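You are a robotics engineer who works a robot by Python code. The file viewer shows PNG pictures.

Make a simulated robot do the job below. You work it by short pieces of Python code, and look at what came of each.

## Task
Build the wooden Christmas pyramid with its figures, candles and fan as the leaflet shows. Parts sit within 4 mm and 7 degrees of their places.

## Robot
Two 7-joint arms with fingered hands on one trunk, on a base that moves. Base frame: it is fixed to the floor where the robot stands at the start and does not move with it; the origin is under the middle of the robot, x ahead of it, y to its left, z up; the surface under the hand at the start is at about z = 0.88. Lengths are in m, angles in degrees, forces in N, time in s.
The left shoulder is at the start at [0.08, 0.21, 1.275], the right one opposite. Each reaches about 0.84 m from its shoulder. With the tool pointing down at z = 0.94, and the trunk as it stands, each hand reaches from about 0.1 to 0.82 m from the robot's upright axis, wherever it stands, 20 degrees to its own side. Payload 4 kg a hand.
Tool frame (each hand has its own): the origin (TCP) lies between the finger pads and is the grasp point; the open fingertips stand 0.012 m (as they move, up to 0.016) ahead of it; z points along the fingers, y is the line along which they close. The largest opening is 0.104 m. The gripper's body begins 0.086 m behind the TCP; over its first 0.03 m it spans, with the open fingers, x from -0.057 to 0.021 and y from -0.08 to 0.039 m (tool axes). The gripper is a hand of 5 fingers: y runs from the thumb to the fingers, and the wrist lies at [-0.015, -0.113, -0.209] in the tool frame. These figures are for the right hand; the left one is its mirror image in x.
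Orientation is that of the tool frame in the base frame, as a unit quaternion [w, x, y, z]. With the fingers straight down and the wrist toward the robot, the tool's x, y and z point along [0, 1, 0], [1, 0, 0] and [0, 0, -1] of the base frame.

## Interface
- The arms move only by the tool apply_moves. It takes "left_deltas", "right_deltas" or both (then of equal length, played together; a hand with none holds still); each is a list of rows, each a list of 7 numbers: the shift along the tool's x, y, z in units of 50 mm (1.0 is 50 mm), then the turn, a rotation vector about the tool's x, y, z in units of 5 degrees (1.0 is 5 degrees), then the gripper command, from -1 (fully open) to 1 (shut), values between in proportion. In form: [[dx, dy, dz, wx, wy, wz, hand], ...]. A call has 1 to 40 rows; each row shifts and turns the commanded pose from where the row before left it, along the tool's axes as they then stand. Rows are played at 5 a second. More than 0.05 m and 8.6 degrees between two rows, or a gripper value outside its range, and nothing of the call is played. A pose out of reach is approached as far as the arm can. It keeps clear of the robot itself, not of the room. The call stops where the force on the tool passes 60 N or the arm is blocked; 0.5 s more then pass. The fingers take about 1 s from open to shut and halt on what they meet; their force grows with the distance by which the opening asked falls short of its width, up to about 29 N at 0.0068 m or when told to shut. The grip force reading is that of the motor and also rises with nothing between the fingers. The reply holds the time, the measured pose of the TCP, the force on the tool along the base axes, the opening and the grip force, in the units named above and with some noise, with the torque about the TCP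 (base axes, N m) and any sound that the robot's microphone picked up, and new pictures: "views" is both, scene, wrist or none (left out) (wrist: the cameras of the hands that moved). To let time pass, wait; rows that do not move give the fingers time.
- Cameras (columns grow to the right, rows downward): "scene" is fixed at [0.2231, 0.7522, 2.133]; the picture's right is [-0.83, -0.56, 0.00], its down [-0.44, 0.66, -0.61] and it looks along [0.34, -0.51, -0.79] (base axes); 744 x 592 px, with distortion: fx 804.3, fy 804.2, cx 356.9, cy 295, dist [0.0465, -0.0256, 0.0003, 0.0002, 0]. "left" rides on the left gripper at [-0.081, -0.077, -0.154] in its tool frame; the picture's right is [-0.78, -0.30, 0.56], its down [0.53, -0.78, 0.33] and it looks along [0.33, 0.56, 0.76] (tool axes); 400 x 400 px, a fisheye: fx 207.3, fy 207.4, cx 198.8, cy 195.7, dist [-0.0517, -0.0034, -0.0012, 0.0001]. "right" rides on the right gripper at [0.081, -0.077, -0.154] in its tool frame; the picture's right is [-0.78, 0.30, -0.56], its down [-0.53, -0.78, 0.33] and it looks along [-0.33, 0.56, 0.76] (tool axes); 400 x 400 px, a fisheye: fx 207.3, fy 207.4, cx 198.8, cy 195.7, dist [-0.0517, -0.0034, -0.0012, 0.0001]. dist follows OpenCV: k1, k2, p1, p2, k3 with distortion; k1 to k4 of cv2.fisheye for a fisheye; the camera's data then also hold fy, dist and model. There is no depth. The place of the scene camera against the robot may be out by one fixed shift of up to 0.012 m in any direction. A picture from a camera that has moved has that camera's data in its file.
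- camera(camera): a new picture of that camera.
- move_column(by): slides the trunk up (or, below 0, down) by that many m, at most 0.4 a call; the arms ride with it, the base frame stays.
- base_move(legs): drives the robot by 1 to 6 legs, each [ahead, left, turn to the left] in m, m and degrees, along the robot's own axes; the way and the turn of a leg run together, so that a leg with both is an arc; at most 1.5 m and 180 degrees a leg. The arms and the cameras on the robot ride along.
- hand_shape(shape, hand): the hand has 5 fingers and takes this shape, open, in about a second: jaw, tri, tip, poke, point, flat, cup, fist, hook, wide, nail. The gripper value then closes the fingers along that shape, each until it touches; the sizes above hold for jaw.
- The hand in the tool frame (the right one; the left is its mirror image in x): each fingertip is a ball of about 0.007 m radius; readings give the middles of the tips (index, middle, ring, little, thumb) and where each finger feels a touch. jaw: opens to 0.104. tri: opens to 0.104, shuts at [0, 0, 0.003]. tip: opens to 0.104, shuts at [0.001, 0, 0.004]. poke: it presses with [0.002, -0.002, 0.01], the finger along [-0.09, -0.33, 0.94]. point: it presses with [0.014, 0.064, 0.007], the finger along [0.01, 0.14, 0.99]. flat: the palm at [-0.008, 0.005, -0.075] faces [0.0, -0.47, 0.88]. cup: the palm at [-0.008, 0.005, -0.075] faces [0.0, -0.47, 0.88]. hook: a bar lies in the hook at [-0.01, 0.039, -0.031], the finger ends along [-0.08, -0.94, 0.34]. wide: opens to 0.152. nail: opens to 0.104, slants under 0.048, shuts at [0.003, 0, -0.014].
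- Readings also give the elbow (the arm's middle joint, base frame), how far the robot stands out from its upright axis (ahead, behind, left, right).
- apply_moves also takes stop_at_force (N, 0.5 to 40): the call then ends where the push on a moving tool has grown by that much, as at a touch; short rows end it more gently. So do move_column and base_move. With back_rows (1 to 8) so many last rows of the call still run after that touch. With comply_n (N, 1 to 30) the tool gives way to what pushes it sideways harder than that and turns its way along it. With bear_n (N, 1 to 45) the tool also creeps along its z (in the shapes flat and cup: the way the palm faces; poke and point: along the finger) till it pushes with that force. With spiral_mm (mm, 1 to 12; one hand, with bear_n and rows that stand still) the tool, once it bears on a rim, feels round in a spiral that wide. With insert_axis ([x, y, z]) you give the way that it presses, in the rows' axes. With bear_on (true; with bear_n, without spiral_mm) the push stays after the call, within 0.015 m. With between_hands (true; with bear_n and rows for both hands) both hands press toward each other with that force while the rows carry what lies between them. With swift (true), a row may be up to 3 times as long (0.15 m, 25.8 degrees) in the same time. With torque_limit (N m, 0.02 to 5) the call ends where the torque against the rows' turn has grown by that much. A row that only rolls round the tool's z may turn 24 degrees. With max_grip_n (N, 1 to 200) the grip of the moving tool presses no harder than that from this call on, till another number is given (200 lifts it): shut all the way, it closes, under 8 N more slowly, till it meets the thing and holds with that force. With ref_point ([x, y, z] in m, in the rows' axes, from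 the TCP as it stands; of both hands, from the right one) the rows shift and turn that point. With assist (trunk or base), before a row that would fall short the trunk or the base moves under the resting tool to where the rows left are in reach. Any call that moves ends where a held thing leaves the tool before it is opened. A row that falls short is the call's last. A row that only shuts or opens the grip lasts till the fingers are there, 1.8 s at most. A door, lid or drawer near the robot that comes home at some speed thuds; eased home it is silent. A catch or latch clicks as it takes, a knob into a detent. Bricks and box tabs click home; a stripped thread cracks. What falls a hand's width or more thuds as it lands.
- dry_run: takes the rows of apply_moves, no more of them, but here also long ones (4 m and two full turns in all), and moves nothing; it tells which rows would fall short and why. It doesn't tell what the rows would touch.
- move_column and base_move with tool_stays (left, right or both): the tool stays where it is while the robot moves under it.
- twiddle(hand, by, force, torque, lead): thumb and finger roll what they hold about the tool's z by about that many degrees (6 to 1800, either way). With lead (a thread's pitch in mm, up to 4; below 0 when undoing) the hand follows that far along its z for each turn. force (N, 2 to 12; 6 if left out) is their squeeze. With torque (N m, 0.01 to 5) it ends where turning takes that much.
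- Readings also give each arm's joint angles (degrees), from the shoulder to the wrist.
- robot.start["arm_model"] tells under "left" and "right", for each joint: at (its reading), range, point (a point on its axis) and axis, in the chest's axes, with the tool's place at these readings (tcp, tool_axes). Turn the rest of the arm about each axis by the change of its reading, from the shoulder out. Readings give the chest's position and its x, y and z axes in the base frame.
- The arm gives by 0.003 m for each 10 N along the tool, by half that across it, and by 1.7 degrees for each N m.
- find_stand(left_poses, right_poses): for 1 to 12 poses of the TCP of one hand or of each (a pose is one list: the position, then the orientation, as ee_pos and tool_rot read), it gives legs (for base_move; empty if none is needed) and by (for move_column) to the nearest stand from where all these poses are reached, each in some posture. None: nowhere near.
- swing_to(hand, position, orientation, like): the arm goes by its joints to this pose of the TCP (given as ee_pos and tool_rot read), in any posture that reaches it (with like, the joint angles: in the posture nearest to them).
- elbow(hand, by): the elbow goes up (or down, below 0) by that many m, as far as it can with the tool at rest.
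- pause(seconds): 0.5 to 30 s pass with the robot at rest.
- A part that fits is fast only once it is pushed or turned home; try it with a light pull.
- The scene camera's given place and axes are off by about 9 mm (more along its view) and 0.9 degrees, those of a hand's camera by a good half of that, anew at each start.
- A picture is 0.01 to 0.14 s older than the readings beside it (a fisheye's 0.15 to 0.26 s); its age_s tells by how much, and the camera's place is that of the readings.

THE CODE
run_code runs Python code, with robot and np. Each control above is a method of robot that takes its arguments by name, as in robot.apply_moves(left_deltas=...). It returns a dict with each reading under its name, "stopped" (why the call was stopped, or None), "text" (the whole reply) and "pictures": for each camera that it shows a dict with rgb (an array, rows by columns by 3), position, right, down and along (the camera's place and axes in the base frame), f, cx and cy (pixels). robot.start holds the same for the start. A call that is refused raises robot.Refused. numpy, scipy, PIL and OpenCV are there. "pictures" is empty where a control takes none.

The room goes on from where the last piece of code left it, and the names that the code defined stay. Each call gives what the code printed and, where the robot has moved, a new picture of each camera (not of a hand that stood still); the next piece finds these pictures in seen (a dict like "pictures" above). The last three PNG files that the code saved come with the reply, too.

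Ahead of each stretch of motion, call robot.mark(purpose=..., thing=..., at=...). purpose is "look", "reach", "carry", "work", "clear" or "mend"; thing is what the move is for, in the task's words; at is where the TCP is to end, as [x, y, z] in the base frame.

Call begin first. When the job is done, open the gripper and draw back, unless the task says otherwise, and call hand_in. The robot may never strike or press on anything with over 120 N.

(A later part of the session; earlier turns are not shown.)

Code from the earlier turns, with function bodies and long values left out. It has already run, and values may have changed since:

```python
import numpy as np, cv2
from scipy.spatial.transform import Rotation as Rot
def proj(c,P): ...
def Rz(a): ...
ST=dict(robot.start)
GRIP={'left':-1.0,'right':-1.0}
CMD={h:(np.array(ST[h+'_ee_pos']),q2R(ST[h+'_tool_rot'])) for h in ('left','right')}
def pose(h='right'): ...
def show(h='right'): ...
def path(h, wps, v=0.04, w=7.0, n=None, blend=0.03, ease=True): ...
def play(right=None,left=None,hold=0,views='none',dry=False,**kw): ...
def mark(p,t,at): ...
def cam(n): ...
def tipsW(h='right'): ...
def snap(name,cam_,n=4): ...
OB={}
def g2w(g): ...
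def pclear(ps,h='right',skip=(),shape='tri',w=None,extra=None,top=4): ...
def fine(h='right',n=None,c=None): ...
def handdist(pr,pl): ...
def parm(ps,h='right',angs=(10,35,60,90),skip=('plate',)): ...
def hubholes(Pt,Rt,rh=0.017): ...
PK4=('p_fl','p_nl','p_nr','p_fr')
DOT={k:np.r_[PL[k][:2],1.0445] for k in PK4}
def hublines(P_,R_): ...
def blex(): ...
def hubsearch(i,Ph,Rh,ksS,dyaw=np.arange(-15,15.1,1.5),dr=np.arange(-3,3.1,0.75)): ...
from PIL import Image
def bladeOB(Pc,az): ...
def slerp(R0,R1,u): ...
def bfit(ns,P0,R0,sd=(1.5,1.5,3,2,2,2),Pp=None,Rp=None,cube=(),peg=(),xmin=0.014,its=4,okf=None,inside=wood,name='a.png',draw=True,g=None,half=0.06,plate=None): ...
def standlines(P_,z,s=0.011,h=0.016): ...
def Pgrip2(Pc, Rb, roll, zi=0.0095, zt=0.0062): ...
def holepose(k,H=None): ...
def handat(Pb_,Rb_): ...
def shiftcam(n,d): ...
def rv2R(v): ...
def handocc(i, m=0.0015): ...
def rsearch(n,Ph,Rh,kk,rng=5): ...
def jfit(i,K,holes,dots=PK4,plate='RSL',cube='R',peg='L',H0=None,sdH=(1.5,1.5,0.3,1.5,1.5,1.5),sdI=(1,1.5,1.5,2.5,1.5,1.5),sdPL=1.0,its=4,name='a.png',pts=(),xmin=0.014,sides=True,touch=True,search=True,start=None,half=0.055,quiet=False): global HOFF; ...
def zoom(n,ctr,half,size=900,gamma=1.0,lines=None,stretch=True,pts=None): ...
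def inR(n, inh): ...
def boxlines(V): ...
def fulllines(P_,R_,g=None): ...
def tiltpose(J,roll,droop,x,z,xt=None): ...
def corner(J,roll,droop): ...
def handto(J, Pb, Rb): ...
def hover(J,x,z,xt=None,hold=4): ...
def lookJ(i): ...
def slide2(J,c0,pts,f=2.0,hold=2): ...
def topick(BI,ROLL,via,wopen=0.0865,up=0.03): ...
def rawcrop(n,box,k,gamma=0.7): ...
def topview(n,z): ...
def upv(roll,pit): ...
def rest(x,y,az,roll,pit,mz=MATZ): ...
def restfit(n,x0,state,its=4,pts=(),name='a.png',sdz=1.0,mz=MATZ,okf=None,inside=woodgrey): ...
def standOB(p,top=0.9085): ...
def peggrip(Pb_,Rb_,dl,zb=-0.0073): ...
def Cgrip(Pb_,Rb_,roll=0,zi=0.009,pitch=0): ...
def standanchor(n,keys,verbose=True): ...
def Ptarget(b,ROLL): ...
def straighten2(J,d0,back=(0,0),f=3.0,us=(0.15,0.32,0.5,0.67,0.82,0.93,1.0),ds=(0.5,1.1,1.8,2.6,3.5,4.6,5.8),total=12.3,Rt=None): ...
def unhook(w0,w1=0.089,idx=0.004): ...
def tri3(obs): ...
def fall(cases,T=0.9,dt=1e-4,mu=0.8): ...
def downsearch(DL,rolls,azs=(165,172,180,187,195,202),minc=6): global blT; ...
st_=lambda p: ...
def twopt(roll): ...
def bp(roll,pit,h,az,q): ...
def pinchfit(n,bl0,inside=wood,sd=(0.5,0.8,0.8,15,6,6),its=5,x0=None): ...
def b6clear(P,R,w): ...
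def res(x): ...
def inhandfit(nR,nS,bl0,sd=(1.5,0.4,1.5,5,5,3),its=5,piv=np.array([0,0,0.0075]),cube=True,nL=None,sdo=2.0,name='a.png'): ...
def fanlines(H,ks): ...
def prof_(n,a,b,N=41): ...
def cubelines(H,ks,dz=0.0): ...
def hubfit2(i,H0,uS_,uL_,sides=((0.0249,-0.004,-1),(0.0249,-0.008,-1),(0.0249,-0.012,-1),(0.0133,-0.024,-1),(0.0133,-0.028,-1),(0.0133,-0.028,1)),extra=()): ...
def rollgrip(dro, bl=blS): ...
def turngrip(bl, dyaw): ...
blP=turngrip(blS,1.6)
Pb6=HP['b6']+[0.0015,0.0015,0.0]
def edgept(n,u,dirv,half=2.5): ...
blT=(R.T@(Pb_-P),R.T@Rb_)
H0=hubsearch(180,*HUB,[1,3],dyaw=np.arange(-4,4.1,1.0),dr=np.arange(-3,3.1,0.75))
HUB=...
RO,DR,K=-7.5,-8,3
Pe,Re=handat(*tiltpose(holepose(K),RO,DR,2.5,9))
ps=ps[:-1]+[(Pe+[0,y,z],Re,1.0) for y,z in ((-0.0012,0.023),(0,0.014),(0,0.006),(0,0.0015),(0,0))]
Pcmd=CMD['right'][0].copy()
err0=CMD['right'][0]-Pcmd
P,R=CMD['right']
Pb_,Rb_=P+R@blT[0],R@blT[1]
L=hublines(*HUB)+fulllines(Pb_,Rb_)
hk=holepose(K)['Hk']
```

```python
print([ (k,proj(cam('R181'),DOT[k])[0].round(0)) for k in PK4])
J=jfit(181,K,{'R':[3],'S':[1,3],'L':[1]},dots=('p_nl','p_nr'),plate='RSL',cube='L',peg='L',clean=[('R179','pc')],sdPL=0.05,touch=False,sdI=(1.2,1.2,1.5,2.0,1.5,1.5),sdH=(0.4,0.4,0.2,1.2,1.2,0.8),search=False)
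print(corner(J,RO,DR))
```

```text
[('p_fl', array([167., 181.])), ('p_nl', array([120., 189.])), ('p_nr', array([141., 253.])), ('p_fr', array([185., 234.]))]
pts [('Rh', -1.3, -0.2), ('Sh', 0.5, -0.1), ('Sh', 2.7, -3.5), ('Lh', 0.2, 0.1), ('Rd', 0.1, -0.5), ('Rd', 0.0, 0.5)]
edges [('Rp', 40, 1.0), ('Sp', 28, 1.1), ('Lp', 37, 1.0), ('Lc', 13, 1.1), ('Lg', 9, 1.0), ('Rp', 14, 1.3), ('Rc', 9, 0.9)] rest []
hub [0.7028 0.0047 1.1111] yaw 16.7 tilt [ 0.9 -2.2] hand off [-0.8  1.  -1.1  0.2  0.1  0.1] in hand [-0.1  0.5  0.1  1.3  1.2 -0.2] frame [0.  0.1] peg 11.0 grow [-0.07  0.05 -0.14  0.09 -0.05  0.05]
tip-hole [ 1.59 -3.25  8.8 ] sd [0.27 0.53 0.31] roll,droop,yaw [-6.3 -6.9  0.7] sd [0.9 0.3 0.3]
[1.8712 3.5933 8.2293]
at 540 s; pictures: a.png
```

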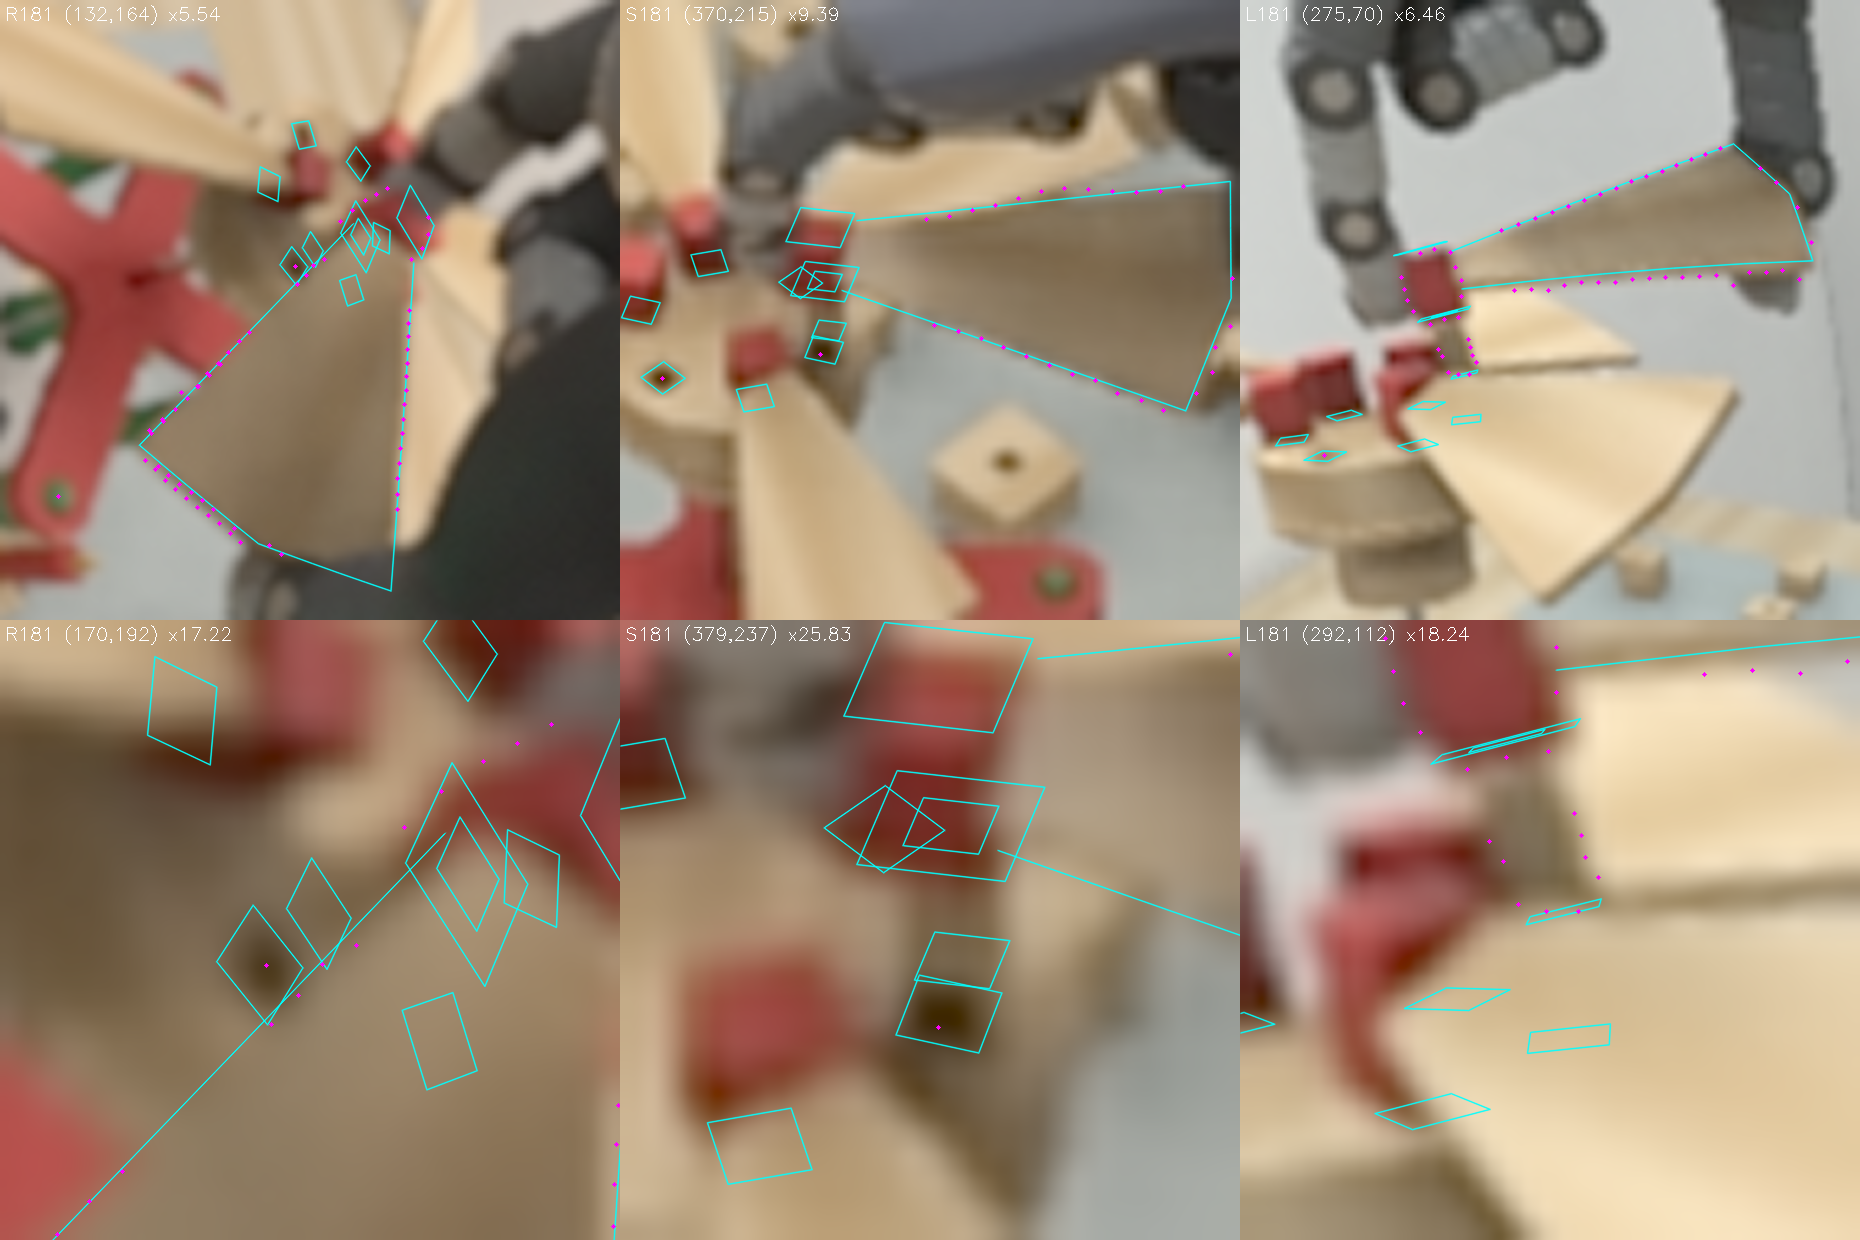

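```python
J=jfit(181,K,{'R':[3],'S':[1],'L':[1]},dots=('p_nl','p_nr'),plate='RSL',cube='L',peg='L',clean=[('R179','pc')],sdPL=0.05,touch=False,sdI=(1.2,1.2,1.5,2.0,1.5,1.5),sdH=(0.25,0.25,0.15,1.0,1.0,0.4),search=False)
print(corner(J,RO,DR)); J0=J; HUB=(J['Ph'],J['Rh']); blT=J['inh']
def hover2(J,x,z,xt,comp):
    Pn,Rn=handto(J,*tiltpose(J,RO,DR,x,z,xt)); Pn=Pn+comp; P,R=CMD['right']; h=corner(J,RO,DR)[2]-z
    print('move',((Pn-P)*1e3).round(1),np.degrees(Rot.from_matrix(Rn@R.T).as_rotvec()).round(1))
    ps=[(P+(Pn+[0,0,h*1e-3]-P)*a-[0,0,h*1e-3*b],slerp(R,Rn,a),1.0) for a,b in ((0.35,0.1),(0.8,0.35),(1,0.65),(1,0.88),(1,1))]
    r=play(right=ps,hold=4,stop_at_force=2.0); show('right'); return r
r=hover2(J,1.9,1.8,1.7,err0*0.6)
Pcmd=CMD['right'][0].copy(); lookJ(182); err1=CMD['right'][0]-Pcmd
J=jfit(182,K,{'R':[],'S':[1],'L':[1]},op=(J0['x'][6:9],0.7),search=False,dots=('p_nl','p_nr'),plate='RSL',cube='L',peg='',clean=[('R179','pc')],sdPL=0.05,touch=False,sdI=(0.4,0.4,0.4,0.8,0.6,0.6),sdH=(0.2,0.2,0.1,0.5,0.5,0.3))
print(corner(J,RO,DR))
```

```text
pts [('Rh', -0.5, 0.1), ('Sh', 1.0, -0.3), ('Lh', 0.6, -0.0), ('Rd', -0.1, -0.6), ('Rd', 0.1, 0.5)]
edges [('Rp', 40, 1.0), ('Sp', 28, 1.1), ('Lp', 37, 1.0), ('Lc', 13, 1.1), ('Lg', 9, 1.0), ('Rp', 14, 1.3), ('Rc', 9, 0.9)] rest []
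hub [0.703  0.0046 1.1112] yaw 17.5 tilt [ 1.1 -2. ] hand off [-0.7  0.8 -1.2  0.1  0.   0. ] in hand [-0.1  0.4  0.1  1.2  1.2 -0.2] frame [ 0.1 -0.1] peg 11.0 grow [-0.08  0.07 -0.15  0.08 -0.05  0.05]
tip-hole [ 1.68 -3.51  8.67] sd [0.23 0.45 0.27] roll,droop,yaw [-6.4 -6.7 -0.1] sd [0.9 0.3 0.3]
[1.9907 3.8097 8.0994]
move [ 1.4 -1.3 -5.6] [0.6 1.6 0.2]
t 542.7 right P [ 0.663  -0.0197  1.1329] err mm [ 0.3 -0.9 -1.7] rot err [-0.07 -0.09 -0.02] F [0.0, 0.3, 0.3] T [0.0, -0.02, -0.01] w 0.066 gf 9.4 stopped None
fine right [ 0.6629 -0.0199  1.1326] vs cmd mm [ 0.2 -1.1 -1.9] deg [-0.05 -0.12 -0.1 ]
pts [('Sh', 0.7, -0.4), ('Lh', 1.3, 0.1), ('Rd', -0.2, -0.5), ('Rd', 0.2, 0.4)]
edges [('Rp', 43, 1.1), ('Sp', 24, 1.3), ('Lp', 34, 0.7), ('Lc', 12, 1.0), ('Rp', 14, 1.2), ('Rc', 10, 0.9)] rest []
hub [0.703  0.0046 1.1112] yaw 17.4 tilt [ 1. -2.] hand off [-0.5  1.6 -0.2  0.1  0.  -0.1] in hand [ 0.2 -0.1  0.   0.1 -0.2 -0.1] frame [ 0.2 -0.3] peg 11.0 grow [-0.12  0.22 -0.1   0.09 -0.12  0.  ]
tip-hole [ 1.04 -1.47  1.9 ] sd [0.3  0.5  0.26] roll,droop,yaw [-7.3 -8.2 -0.2] sd [0.6 0.3 0.2]
[1.3738 1.774  1.2279]
at 543 s; pictures: scene, right, a.png
```

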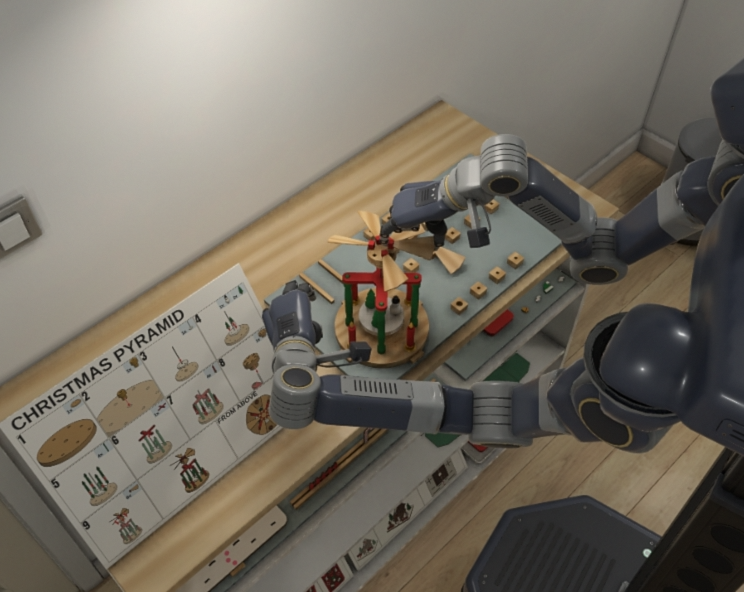

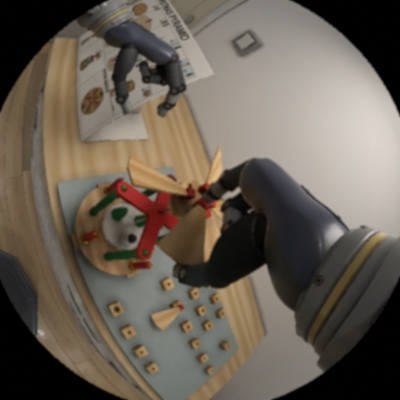

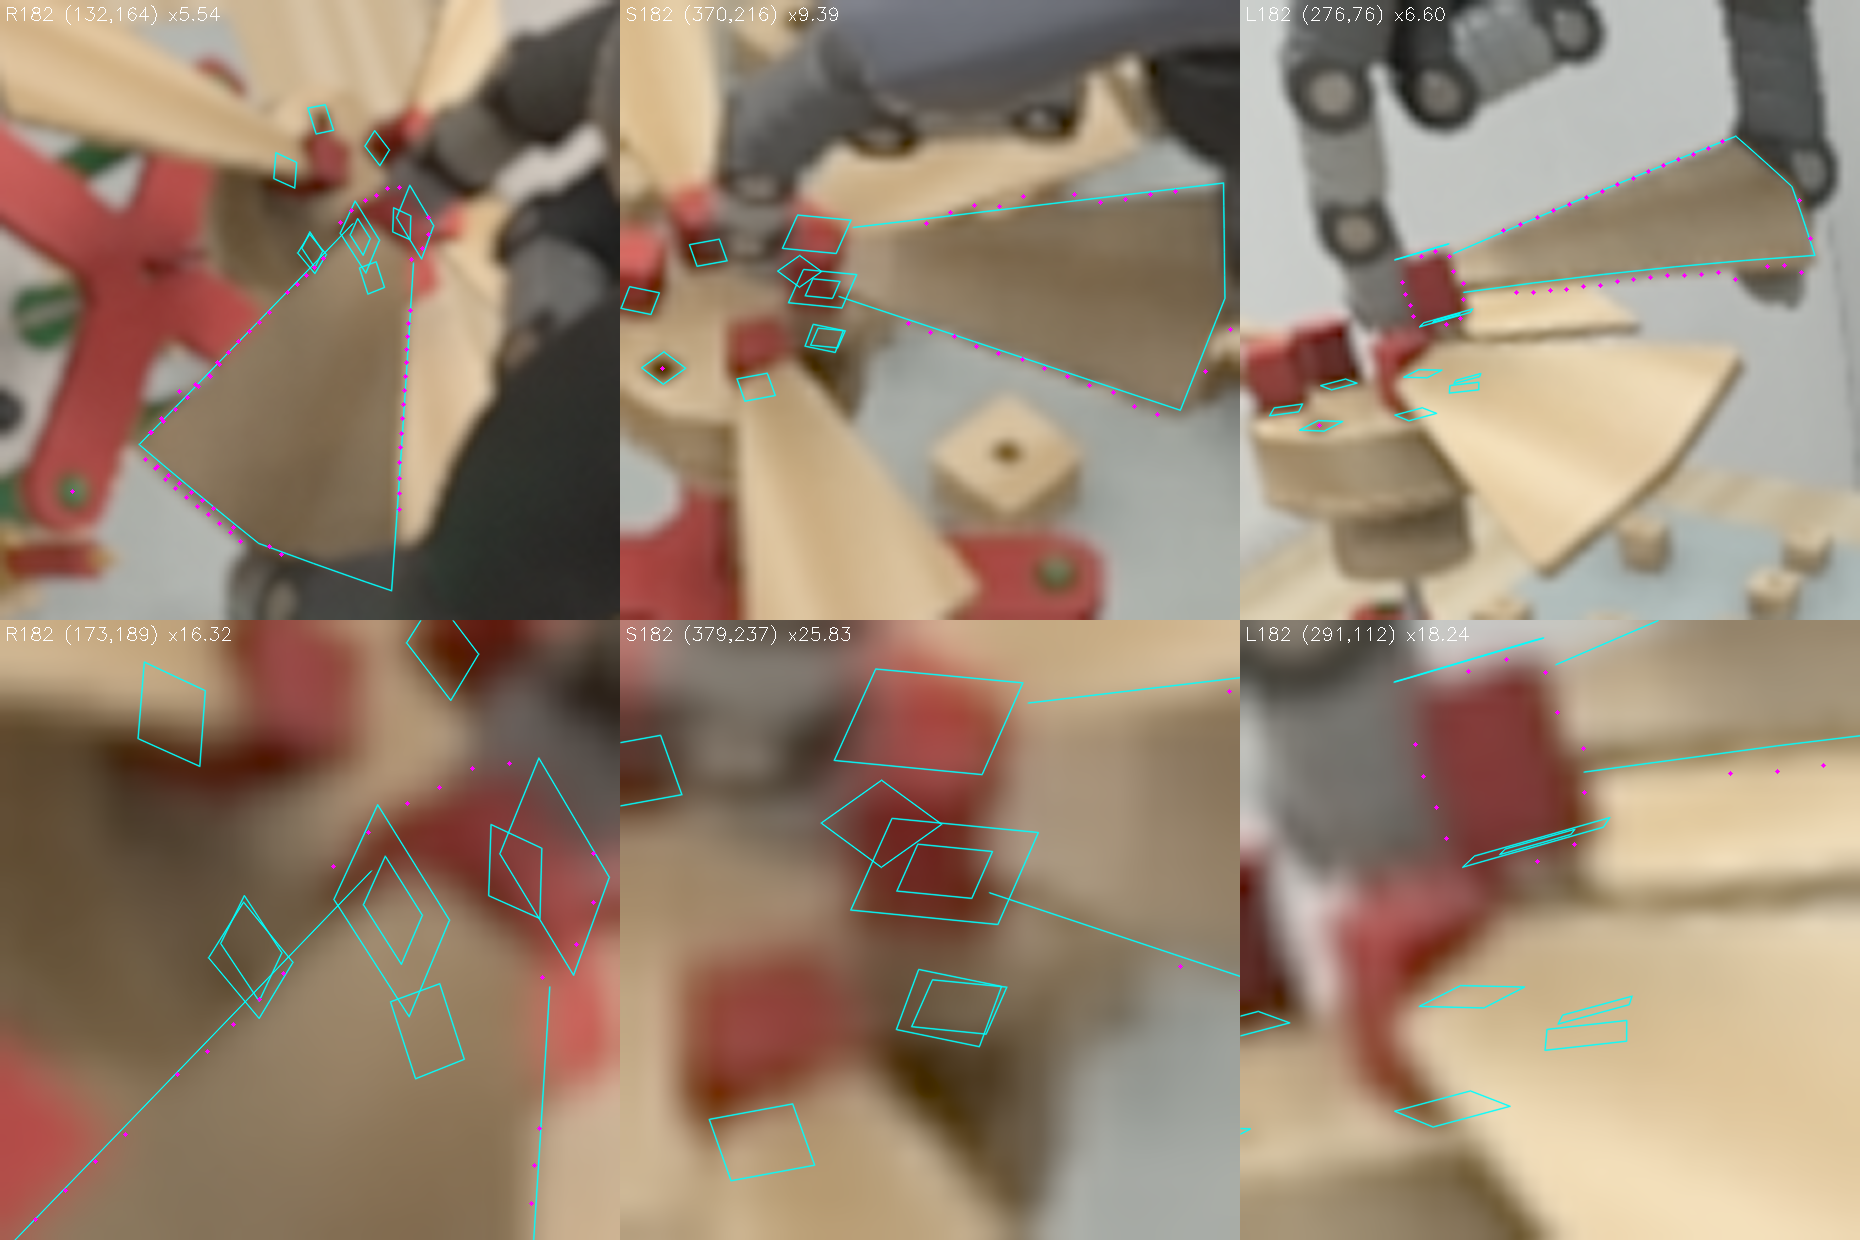

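```python
J1=J; blT=J['inh']; c0=corner(J,RO,DR)
r=slide2(J,c0,[(1.5,1.6,0.4),(1.4,1.4,-0.3),(0.9,0.9,-0.8),(0.3,0.3,-1.3),(-0.4,-0.5,-1.8),(-0.8,-0.9,-2.4),(-0.8,-0.9,-2.7)],hold=3); print(ST['right_touch'])
lookJ(183)
H0=hubsearch(183,*HUB,[1],dyaw=np.arange(0,4.1,1.0),dr=np.arange(-3,3.1,0.75))
J=jfit(183,K,{'R':[],'S':[1],'L':[1]},op=(J1['x'][6:9],0.7),search=False,H0=HUB,dots=('p_nl','p_nr'),plate='RSL',cube='L',peg='',clean=[],sdPL=0.05,touch=False,sdI=(0.4,0.4,0.4,1.0,0.6,0.6),sdH=(1.5,1.5,0.2,1.5,1.5,2.0),name='c.png')
print(corner(J,RO,DR))
L=hublines(*HUB)+fanlines(HUB,(0,2,4,5))
Image.fromarray(np.hstack([zoom('S183',HUB[0],0.10,lines=L,gamma=0.8),zoom('L183',HUB[0],0.10,lines=L,gamma=0.7)])).save('a.png')
```

```text
t 544.8 right P [ 0.6675 -0.0218  1.1277] err mm [ 1.8 -0.1 -0.9] rot err [-0.01  0.03  0.07] F [0.6, 0.2, 0.2] T [-0.01, 0.0, -0.01] w 0.066 gf 8.9 stopped None
[[0.0012, 0.0365, 0.0006], None, None, None, [-0.0001, -0.0377, -0.0158]]
fine right [ 0.6668 -0.0218  1.128 ] vs cmd mm [ 1.1 -0.1 -0.6] deg [-0.   -0.03  0.08]
pts [('Sh', -0.6, 0.2), ('Lh', 1.7, -0.7), ('Rd', -0.2, -0.4), ('Rd', -0.0, 0.4)]
edges [('Rp', 42, 0.9), ('Sp', 26, 1.4), ('Lp', 26, 0.5), ('Lc', 10, 0.8)] rest []
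hub [0.7041 0.004  1.1111] yaw 16.0 tilt [ 1.4 -1.6] hand off [-1.1  1.1 -0.2  0.1  0.1 -0. ] in hand [ 0.5  0.6 -0.  -0.3 -0.2 -0.6] frame [ 1.2 -0.5] peg 11.0 grow [ 0.04  0.28 -0.1   0.06 -0.35  0.  ]
tip-hole [-0.    1.93 -2.76] sd [0.41 0.97 0.38] roll,droop,yaw [-7.8 -8.   0.7] sd [0.7 0.3 0.4]
[ 0.2881 -1.5716 -3.4419]
at 545 s; pictures: scene, right, c.png, a.png
```

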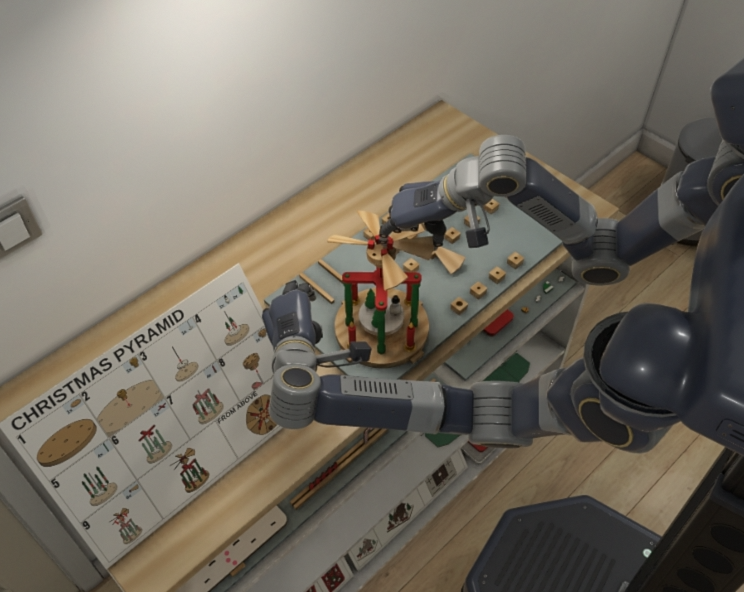

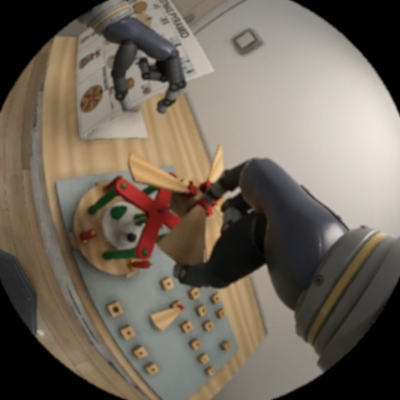

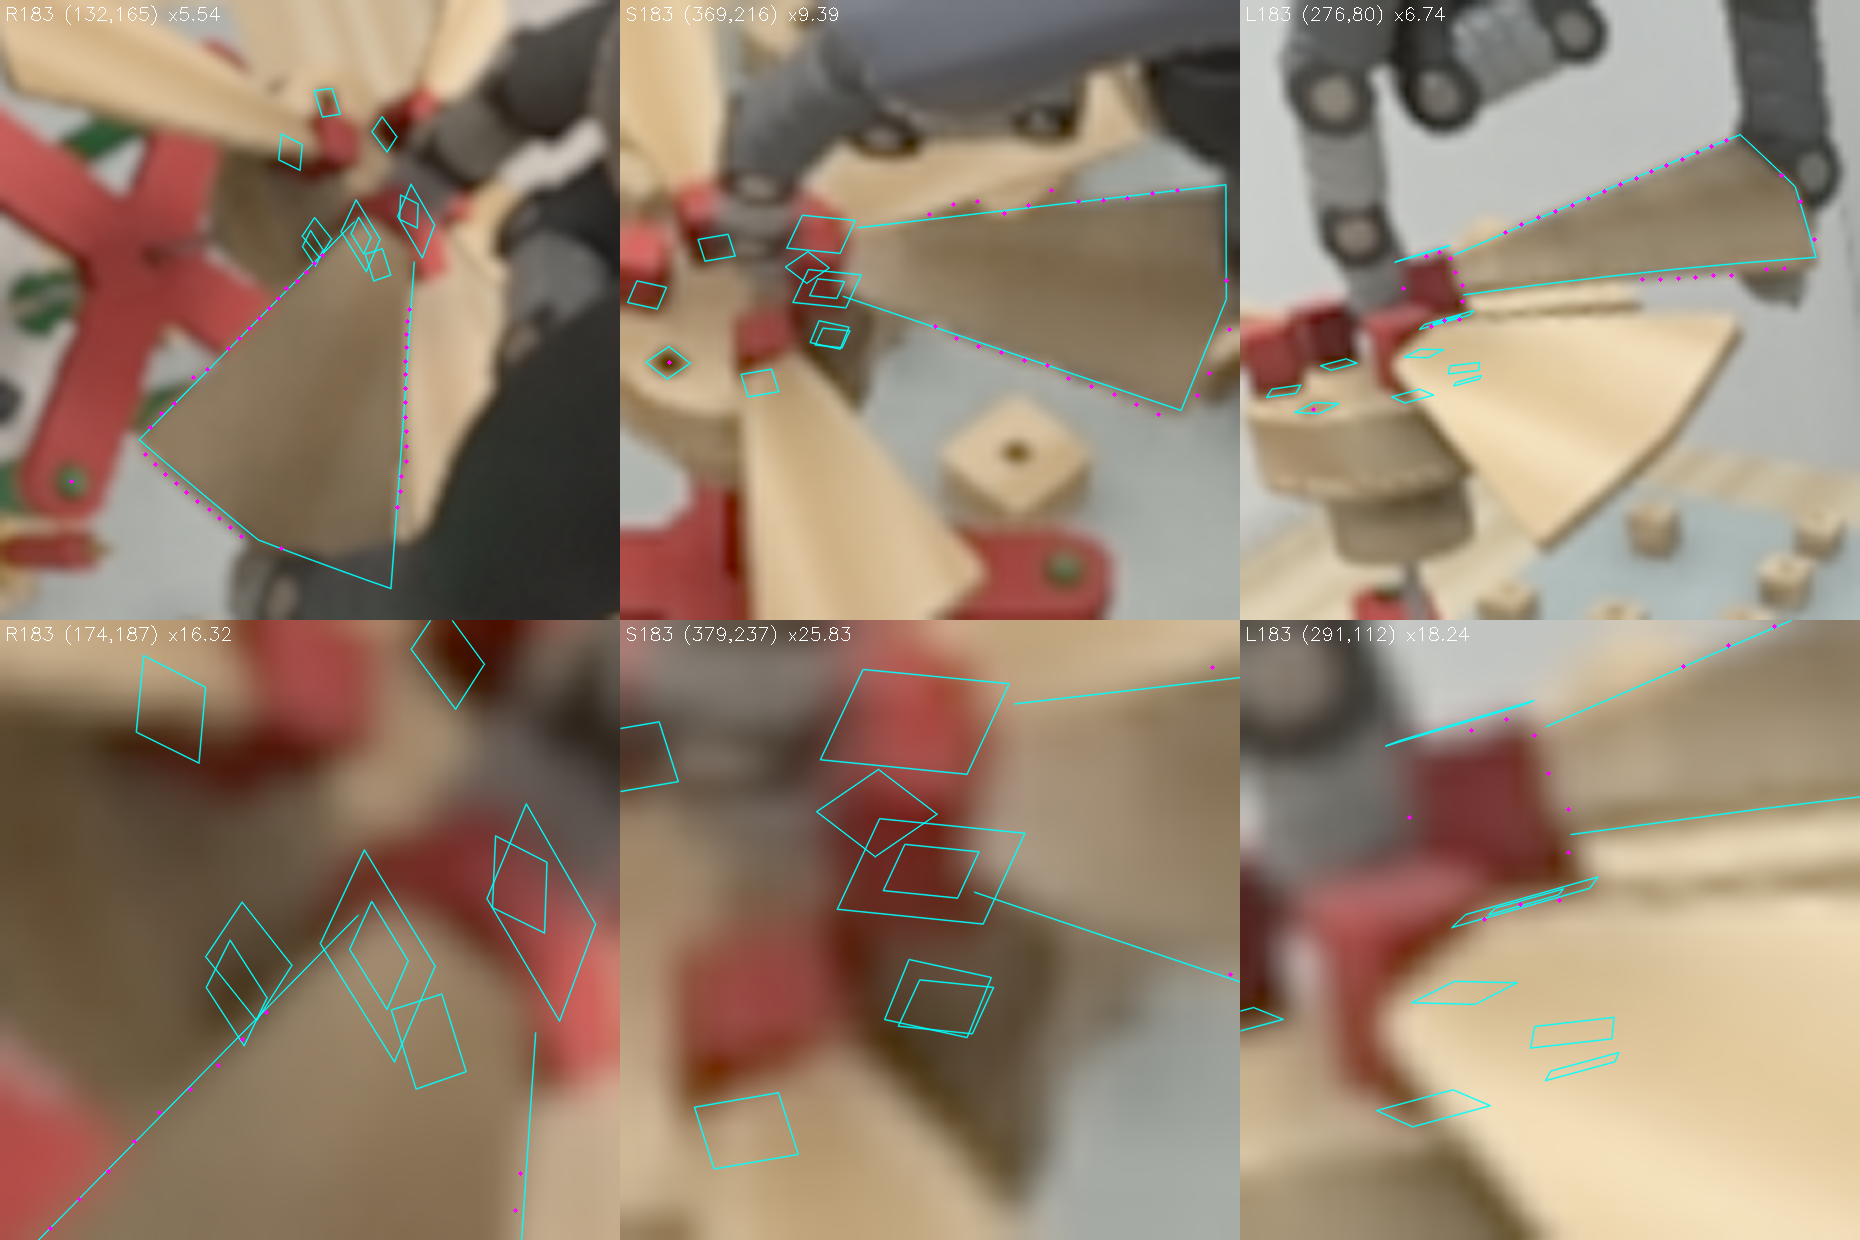

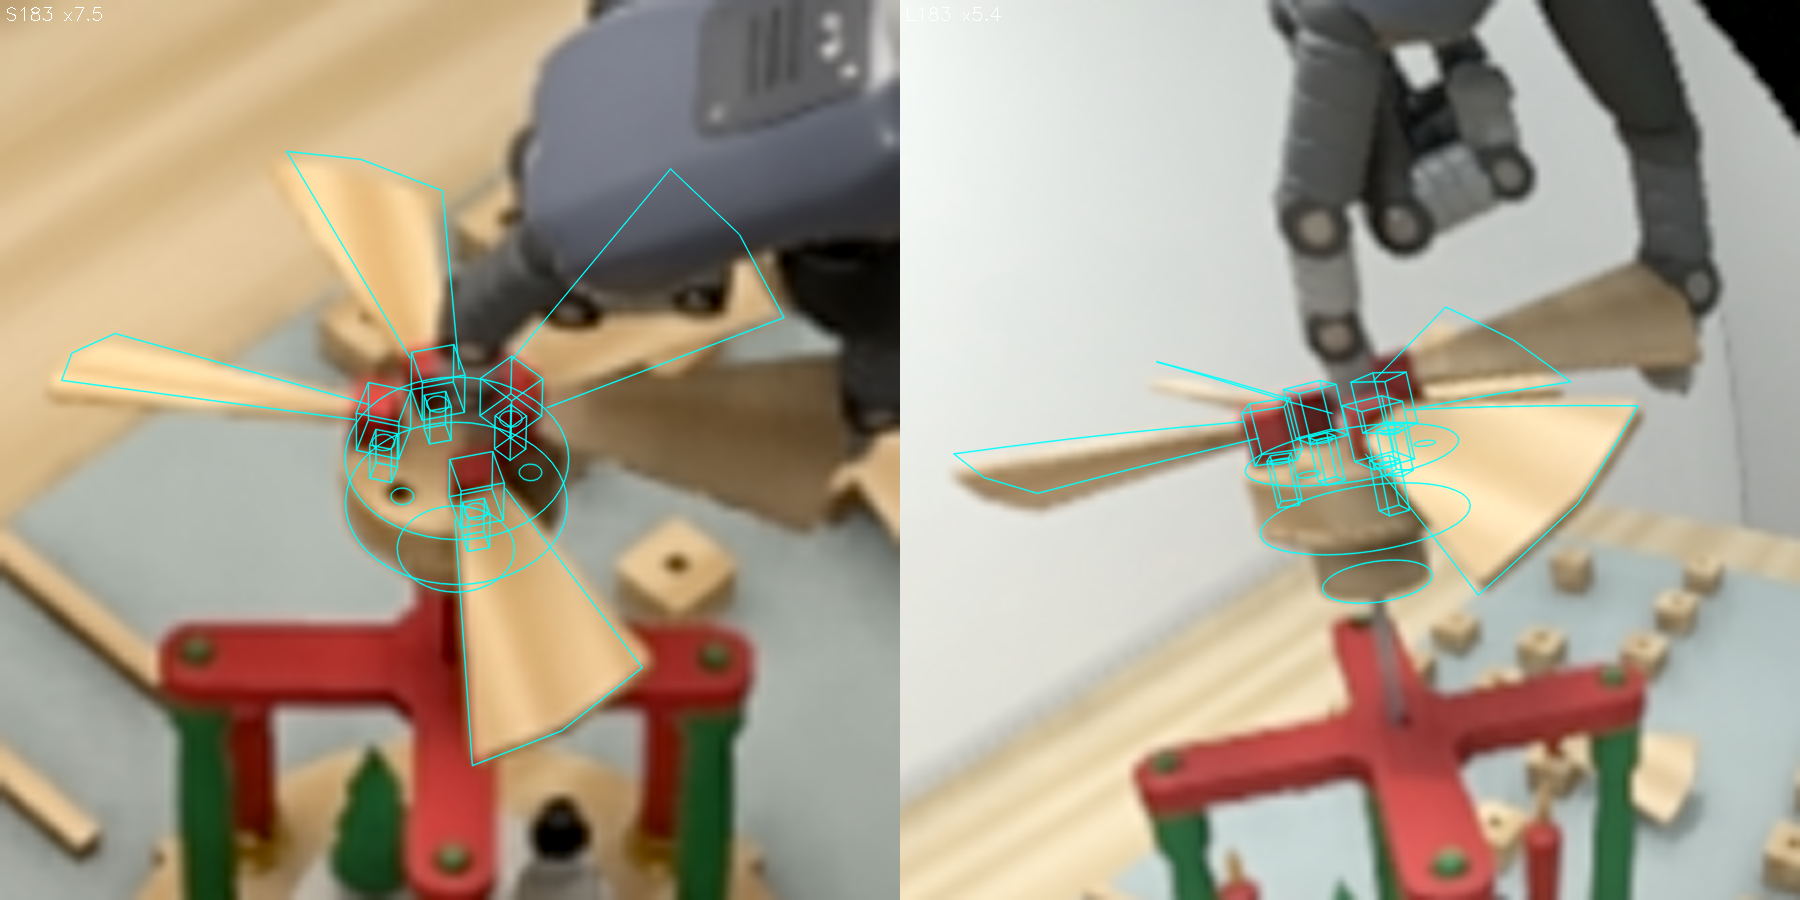

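```python
Rt=slerp(Rz(17.4+180),J1['Rk'],0.5); back=J1['Rk'][:,0]*0.0007+J1['Rk'][:,1]*(-0.0009); J['Rk']=Rt
r=straighten2(J,2.8,back=back[:2],Rt=Rt)
lookJ(184)
Image.fromarray(np.hstack([zoom(n,HUB[0]+[0,0,0.004],0.06,size=660,gamma=0.7) for n in ('R184','S184','L184')])).save('a.png')
```

```text
t 547.6 right P [ 0.6629 -0.0193  1.1163] err mm [-0.   0.3  0.6] rot err [-0.02  0.2  -0.26] F [-0.1, 0.1, 1.5] T [0.04, -0.07, 0.0] w 0.0656 gf 9.6 stopped None
rows 11 pivot sank 9.0 [[0.0011, 0.0378, 0.0011], None, None, None, [0.0007, -0.0378, -0.0158]]
fine right [ 0.6627 -0.0192  1.1171] vs cmd mm [-0.3  0.4  1.4] deg [-0.04  0.18 -0.24]
at 548 s; pictures: scene, right, a.png
```

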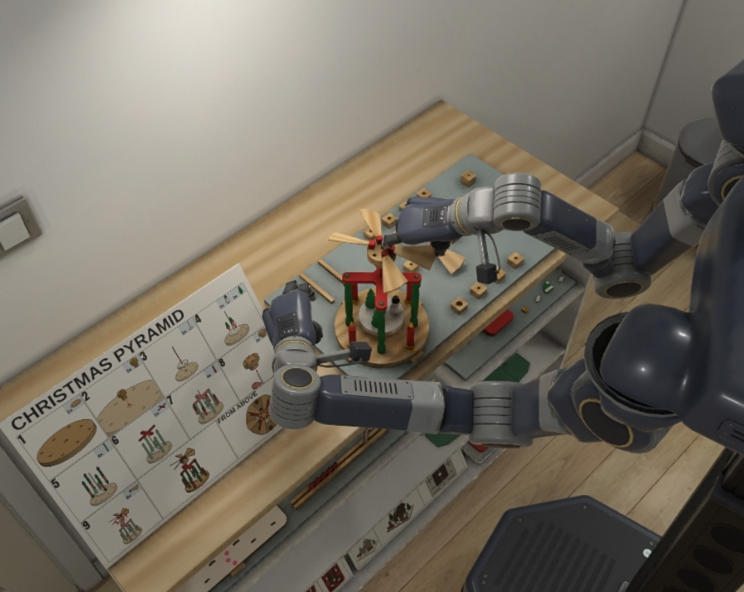

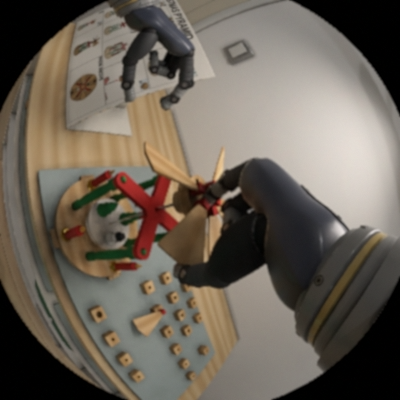

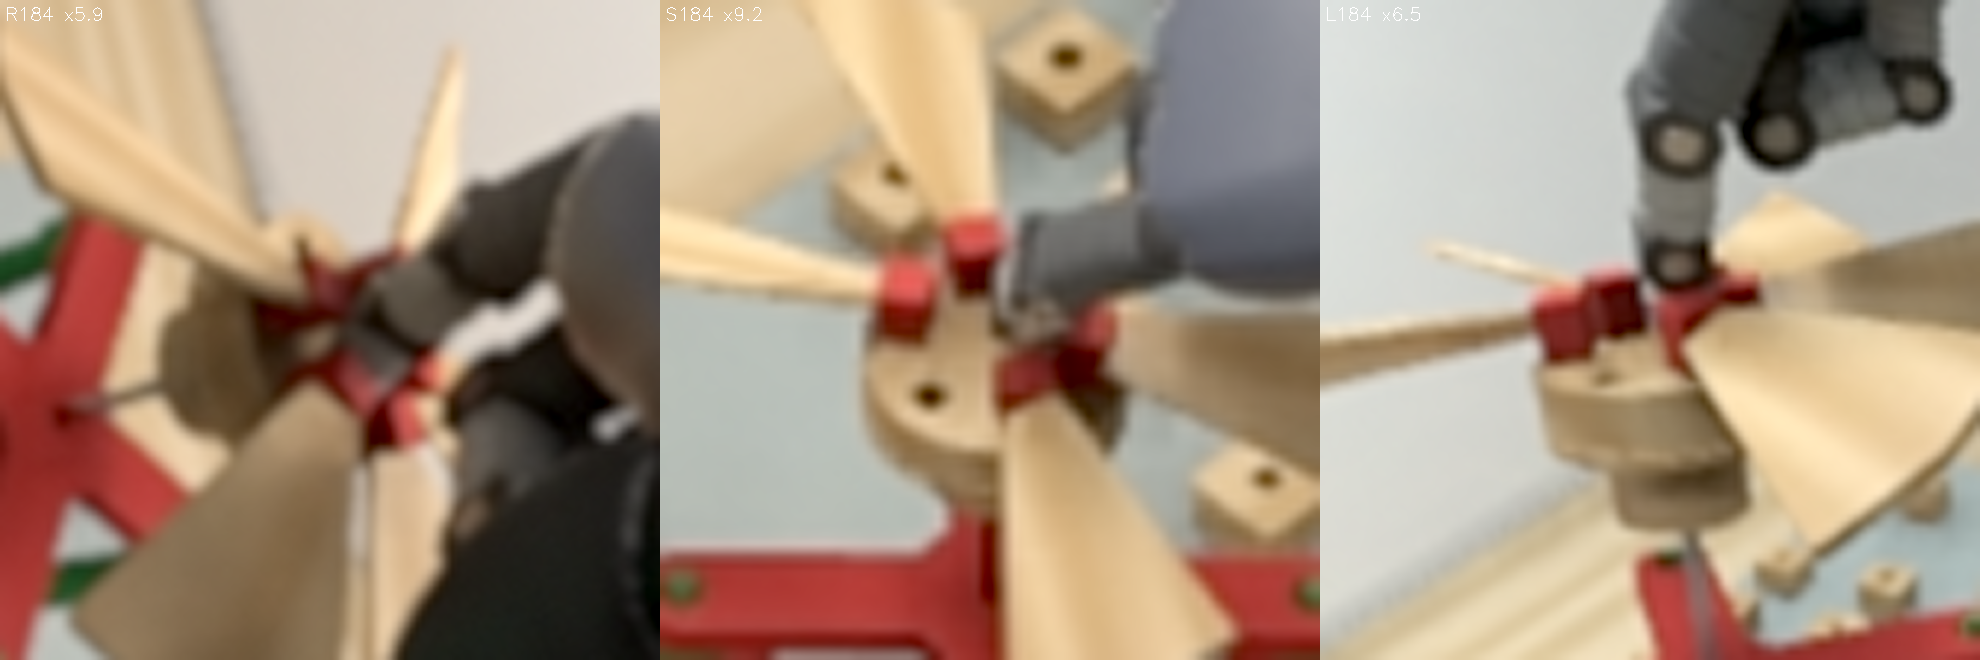

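```python
ps=unhook(0.069); OB['fan197']=bladeOB(holepose(3)['Hk'],197.5)
print([(round(g2w(g_),3)) for p,r_,g_ in ps])
mark('clear','blade',ps[-1][0])
r=play(right=ps,hold=3); show('right')
lookJ(185)
L=hublines(*HUB)+fanlines(HUB,(0,2,3,4,5))
Image.fromarray(np.hstack([zoom('S185',HUB[0],0.10,lines=L,gamma=0.8),zoom('L185',HUB[0],0.10,lines=L,gamma=0.7)])).save('a.png')
Image.fromarray(np.hstack([zoom(n,HUB[0]+[0,0,0.004],0.04,size=660,gamma=0.7) for n in ('R185','S185','L185')])).save('b.png')
```

```text
[0.077, 0.077, 0.083, 0.089, 0.089, 0.089, 0.089, 0.089]
t 550.8 right P [ 0.6574 -0.0225  1.141 ] err mm [-0.7  0.6 -1. ] rot err [0.05 0.13 0.07] F [0.2, 0.2, 0.3] T [-0.01, -0.03, 0.0] w 0.0886 gf 0.0 stopped None
fine right [ 0.6579 -0.0233  1.1419] vs cmd mm [-0.1 -0.1 -0.1] deg [0.01 0.16 0.09]
at 551 s; pictures: scene, right, a.png, b.png
```

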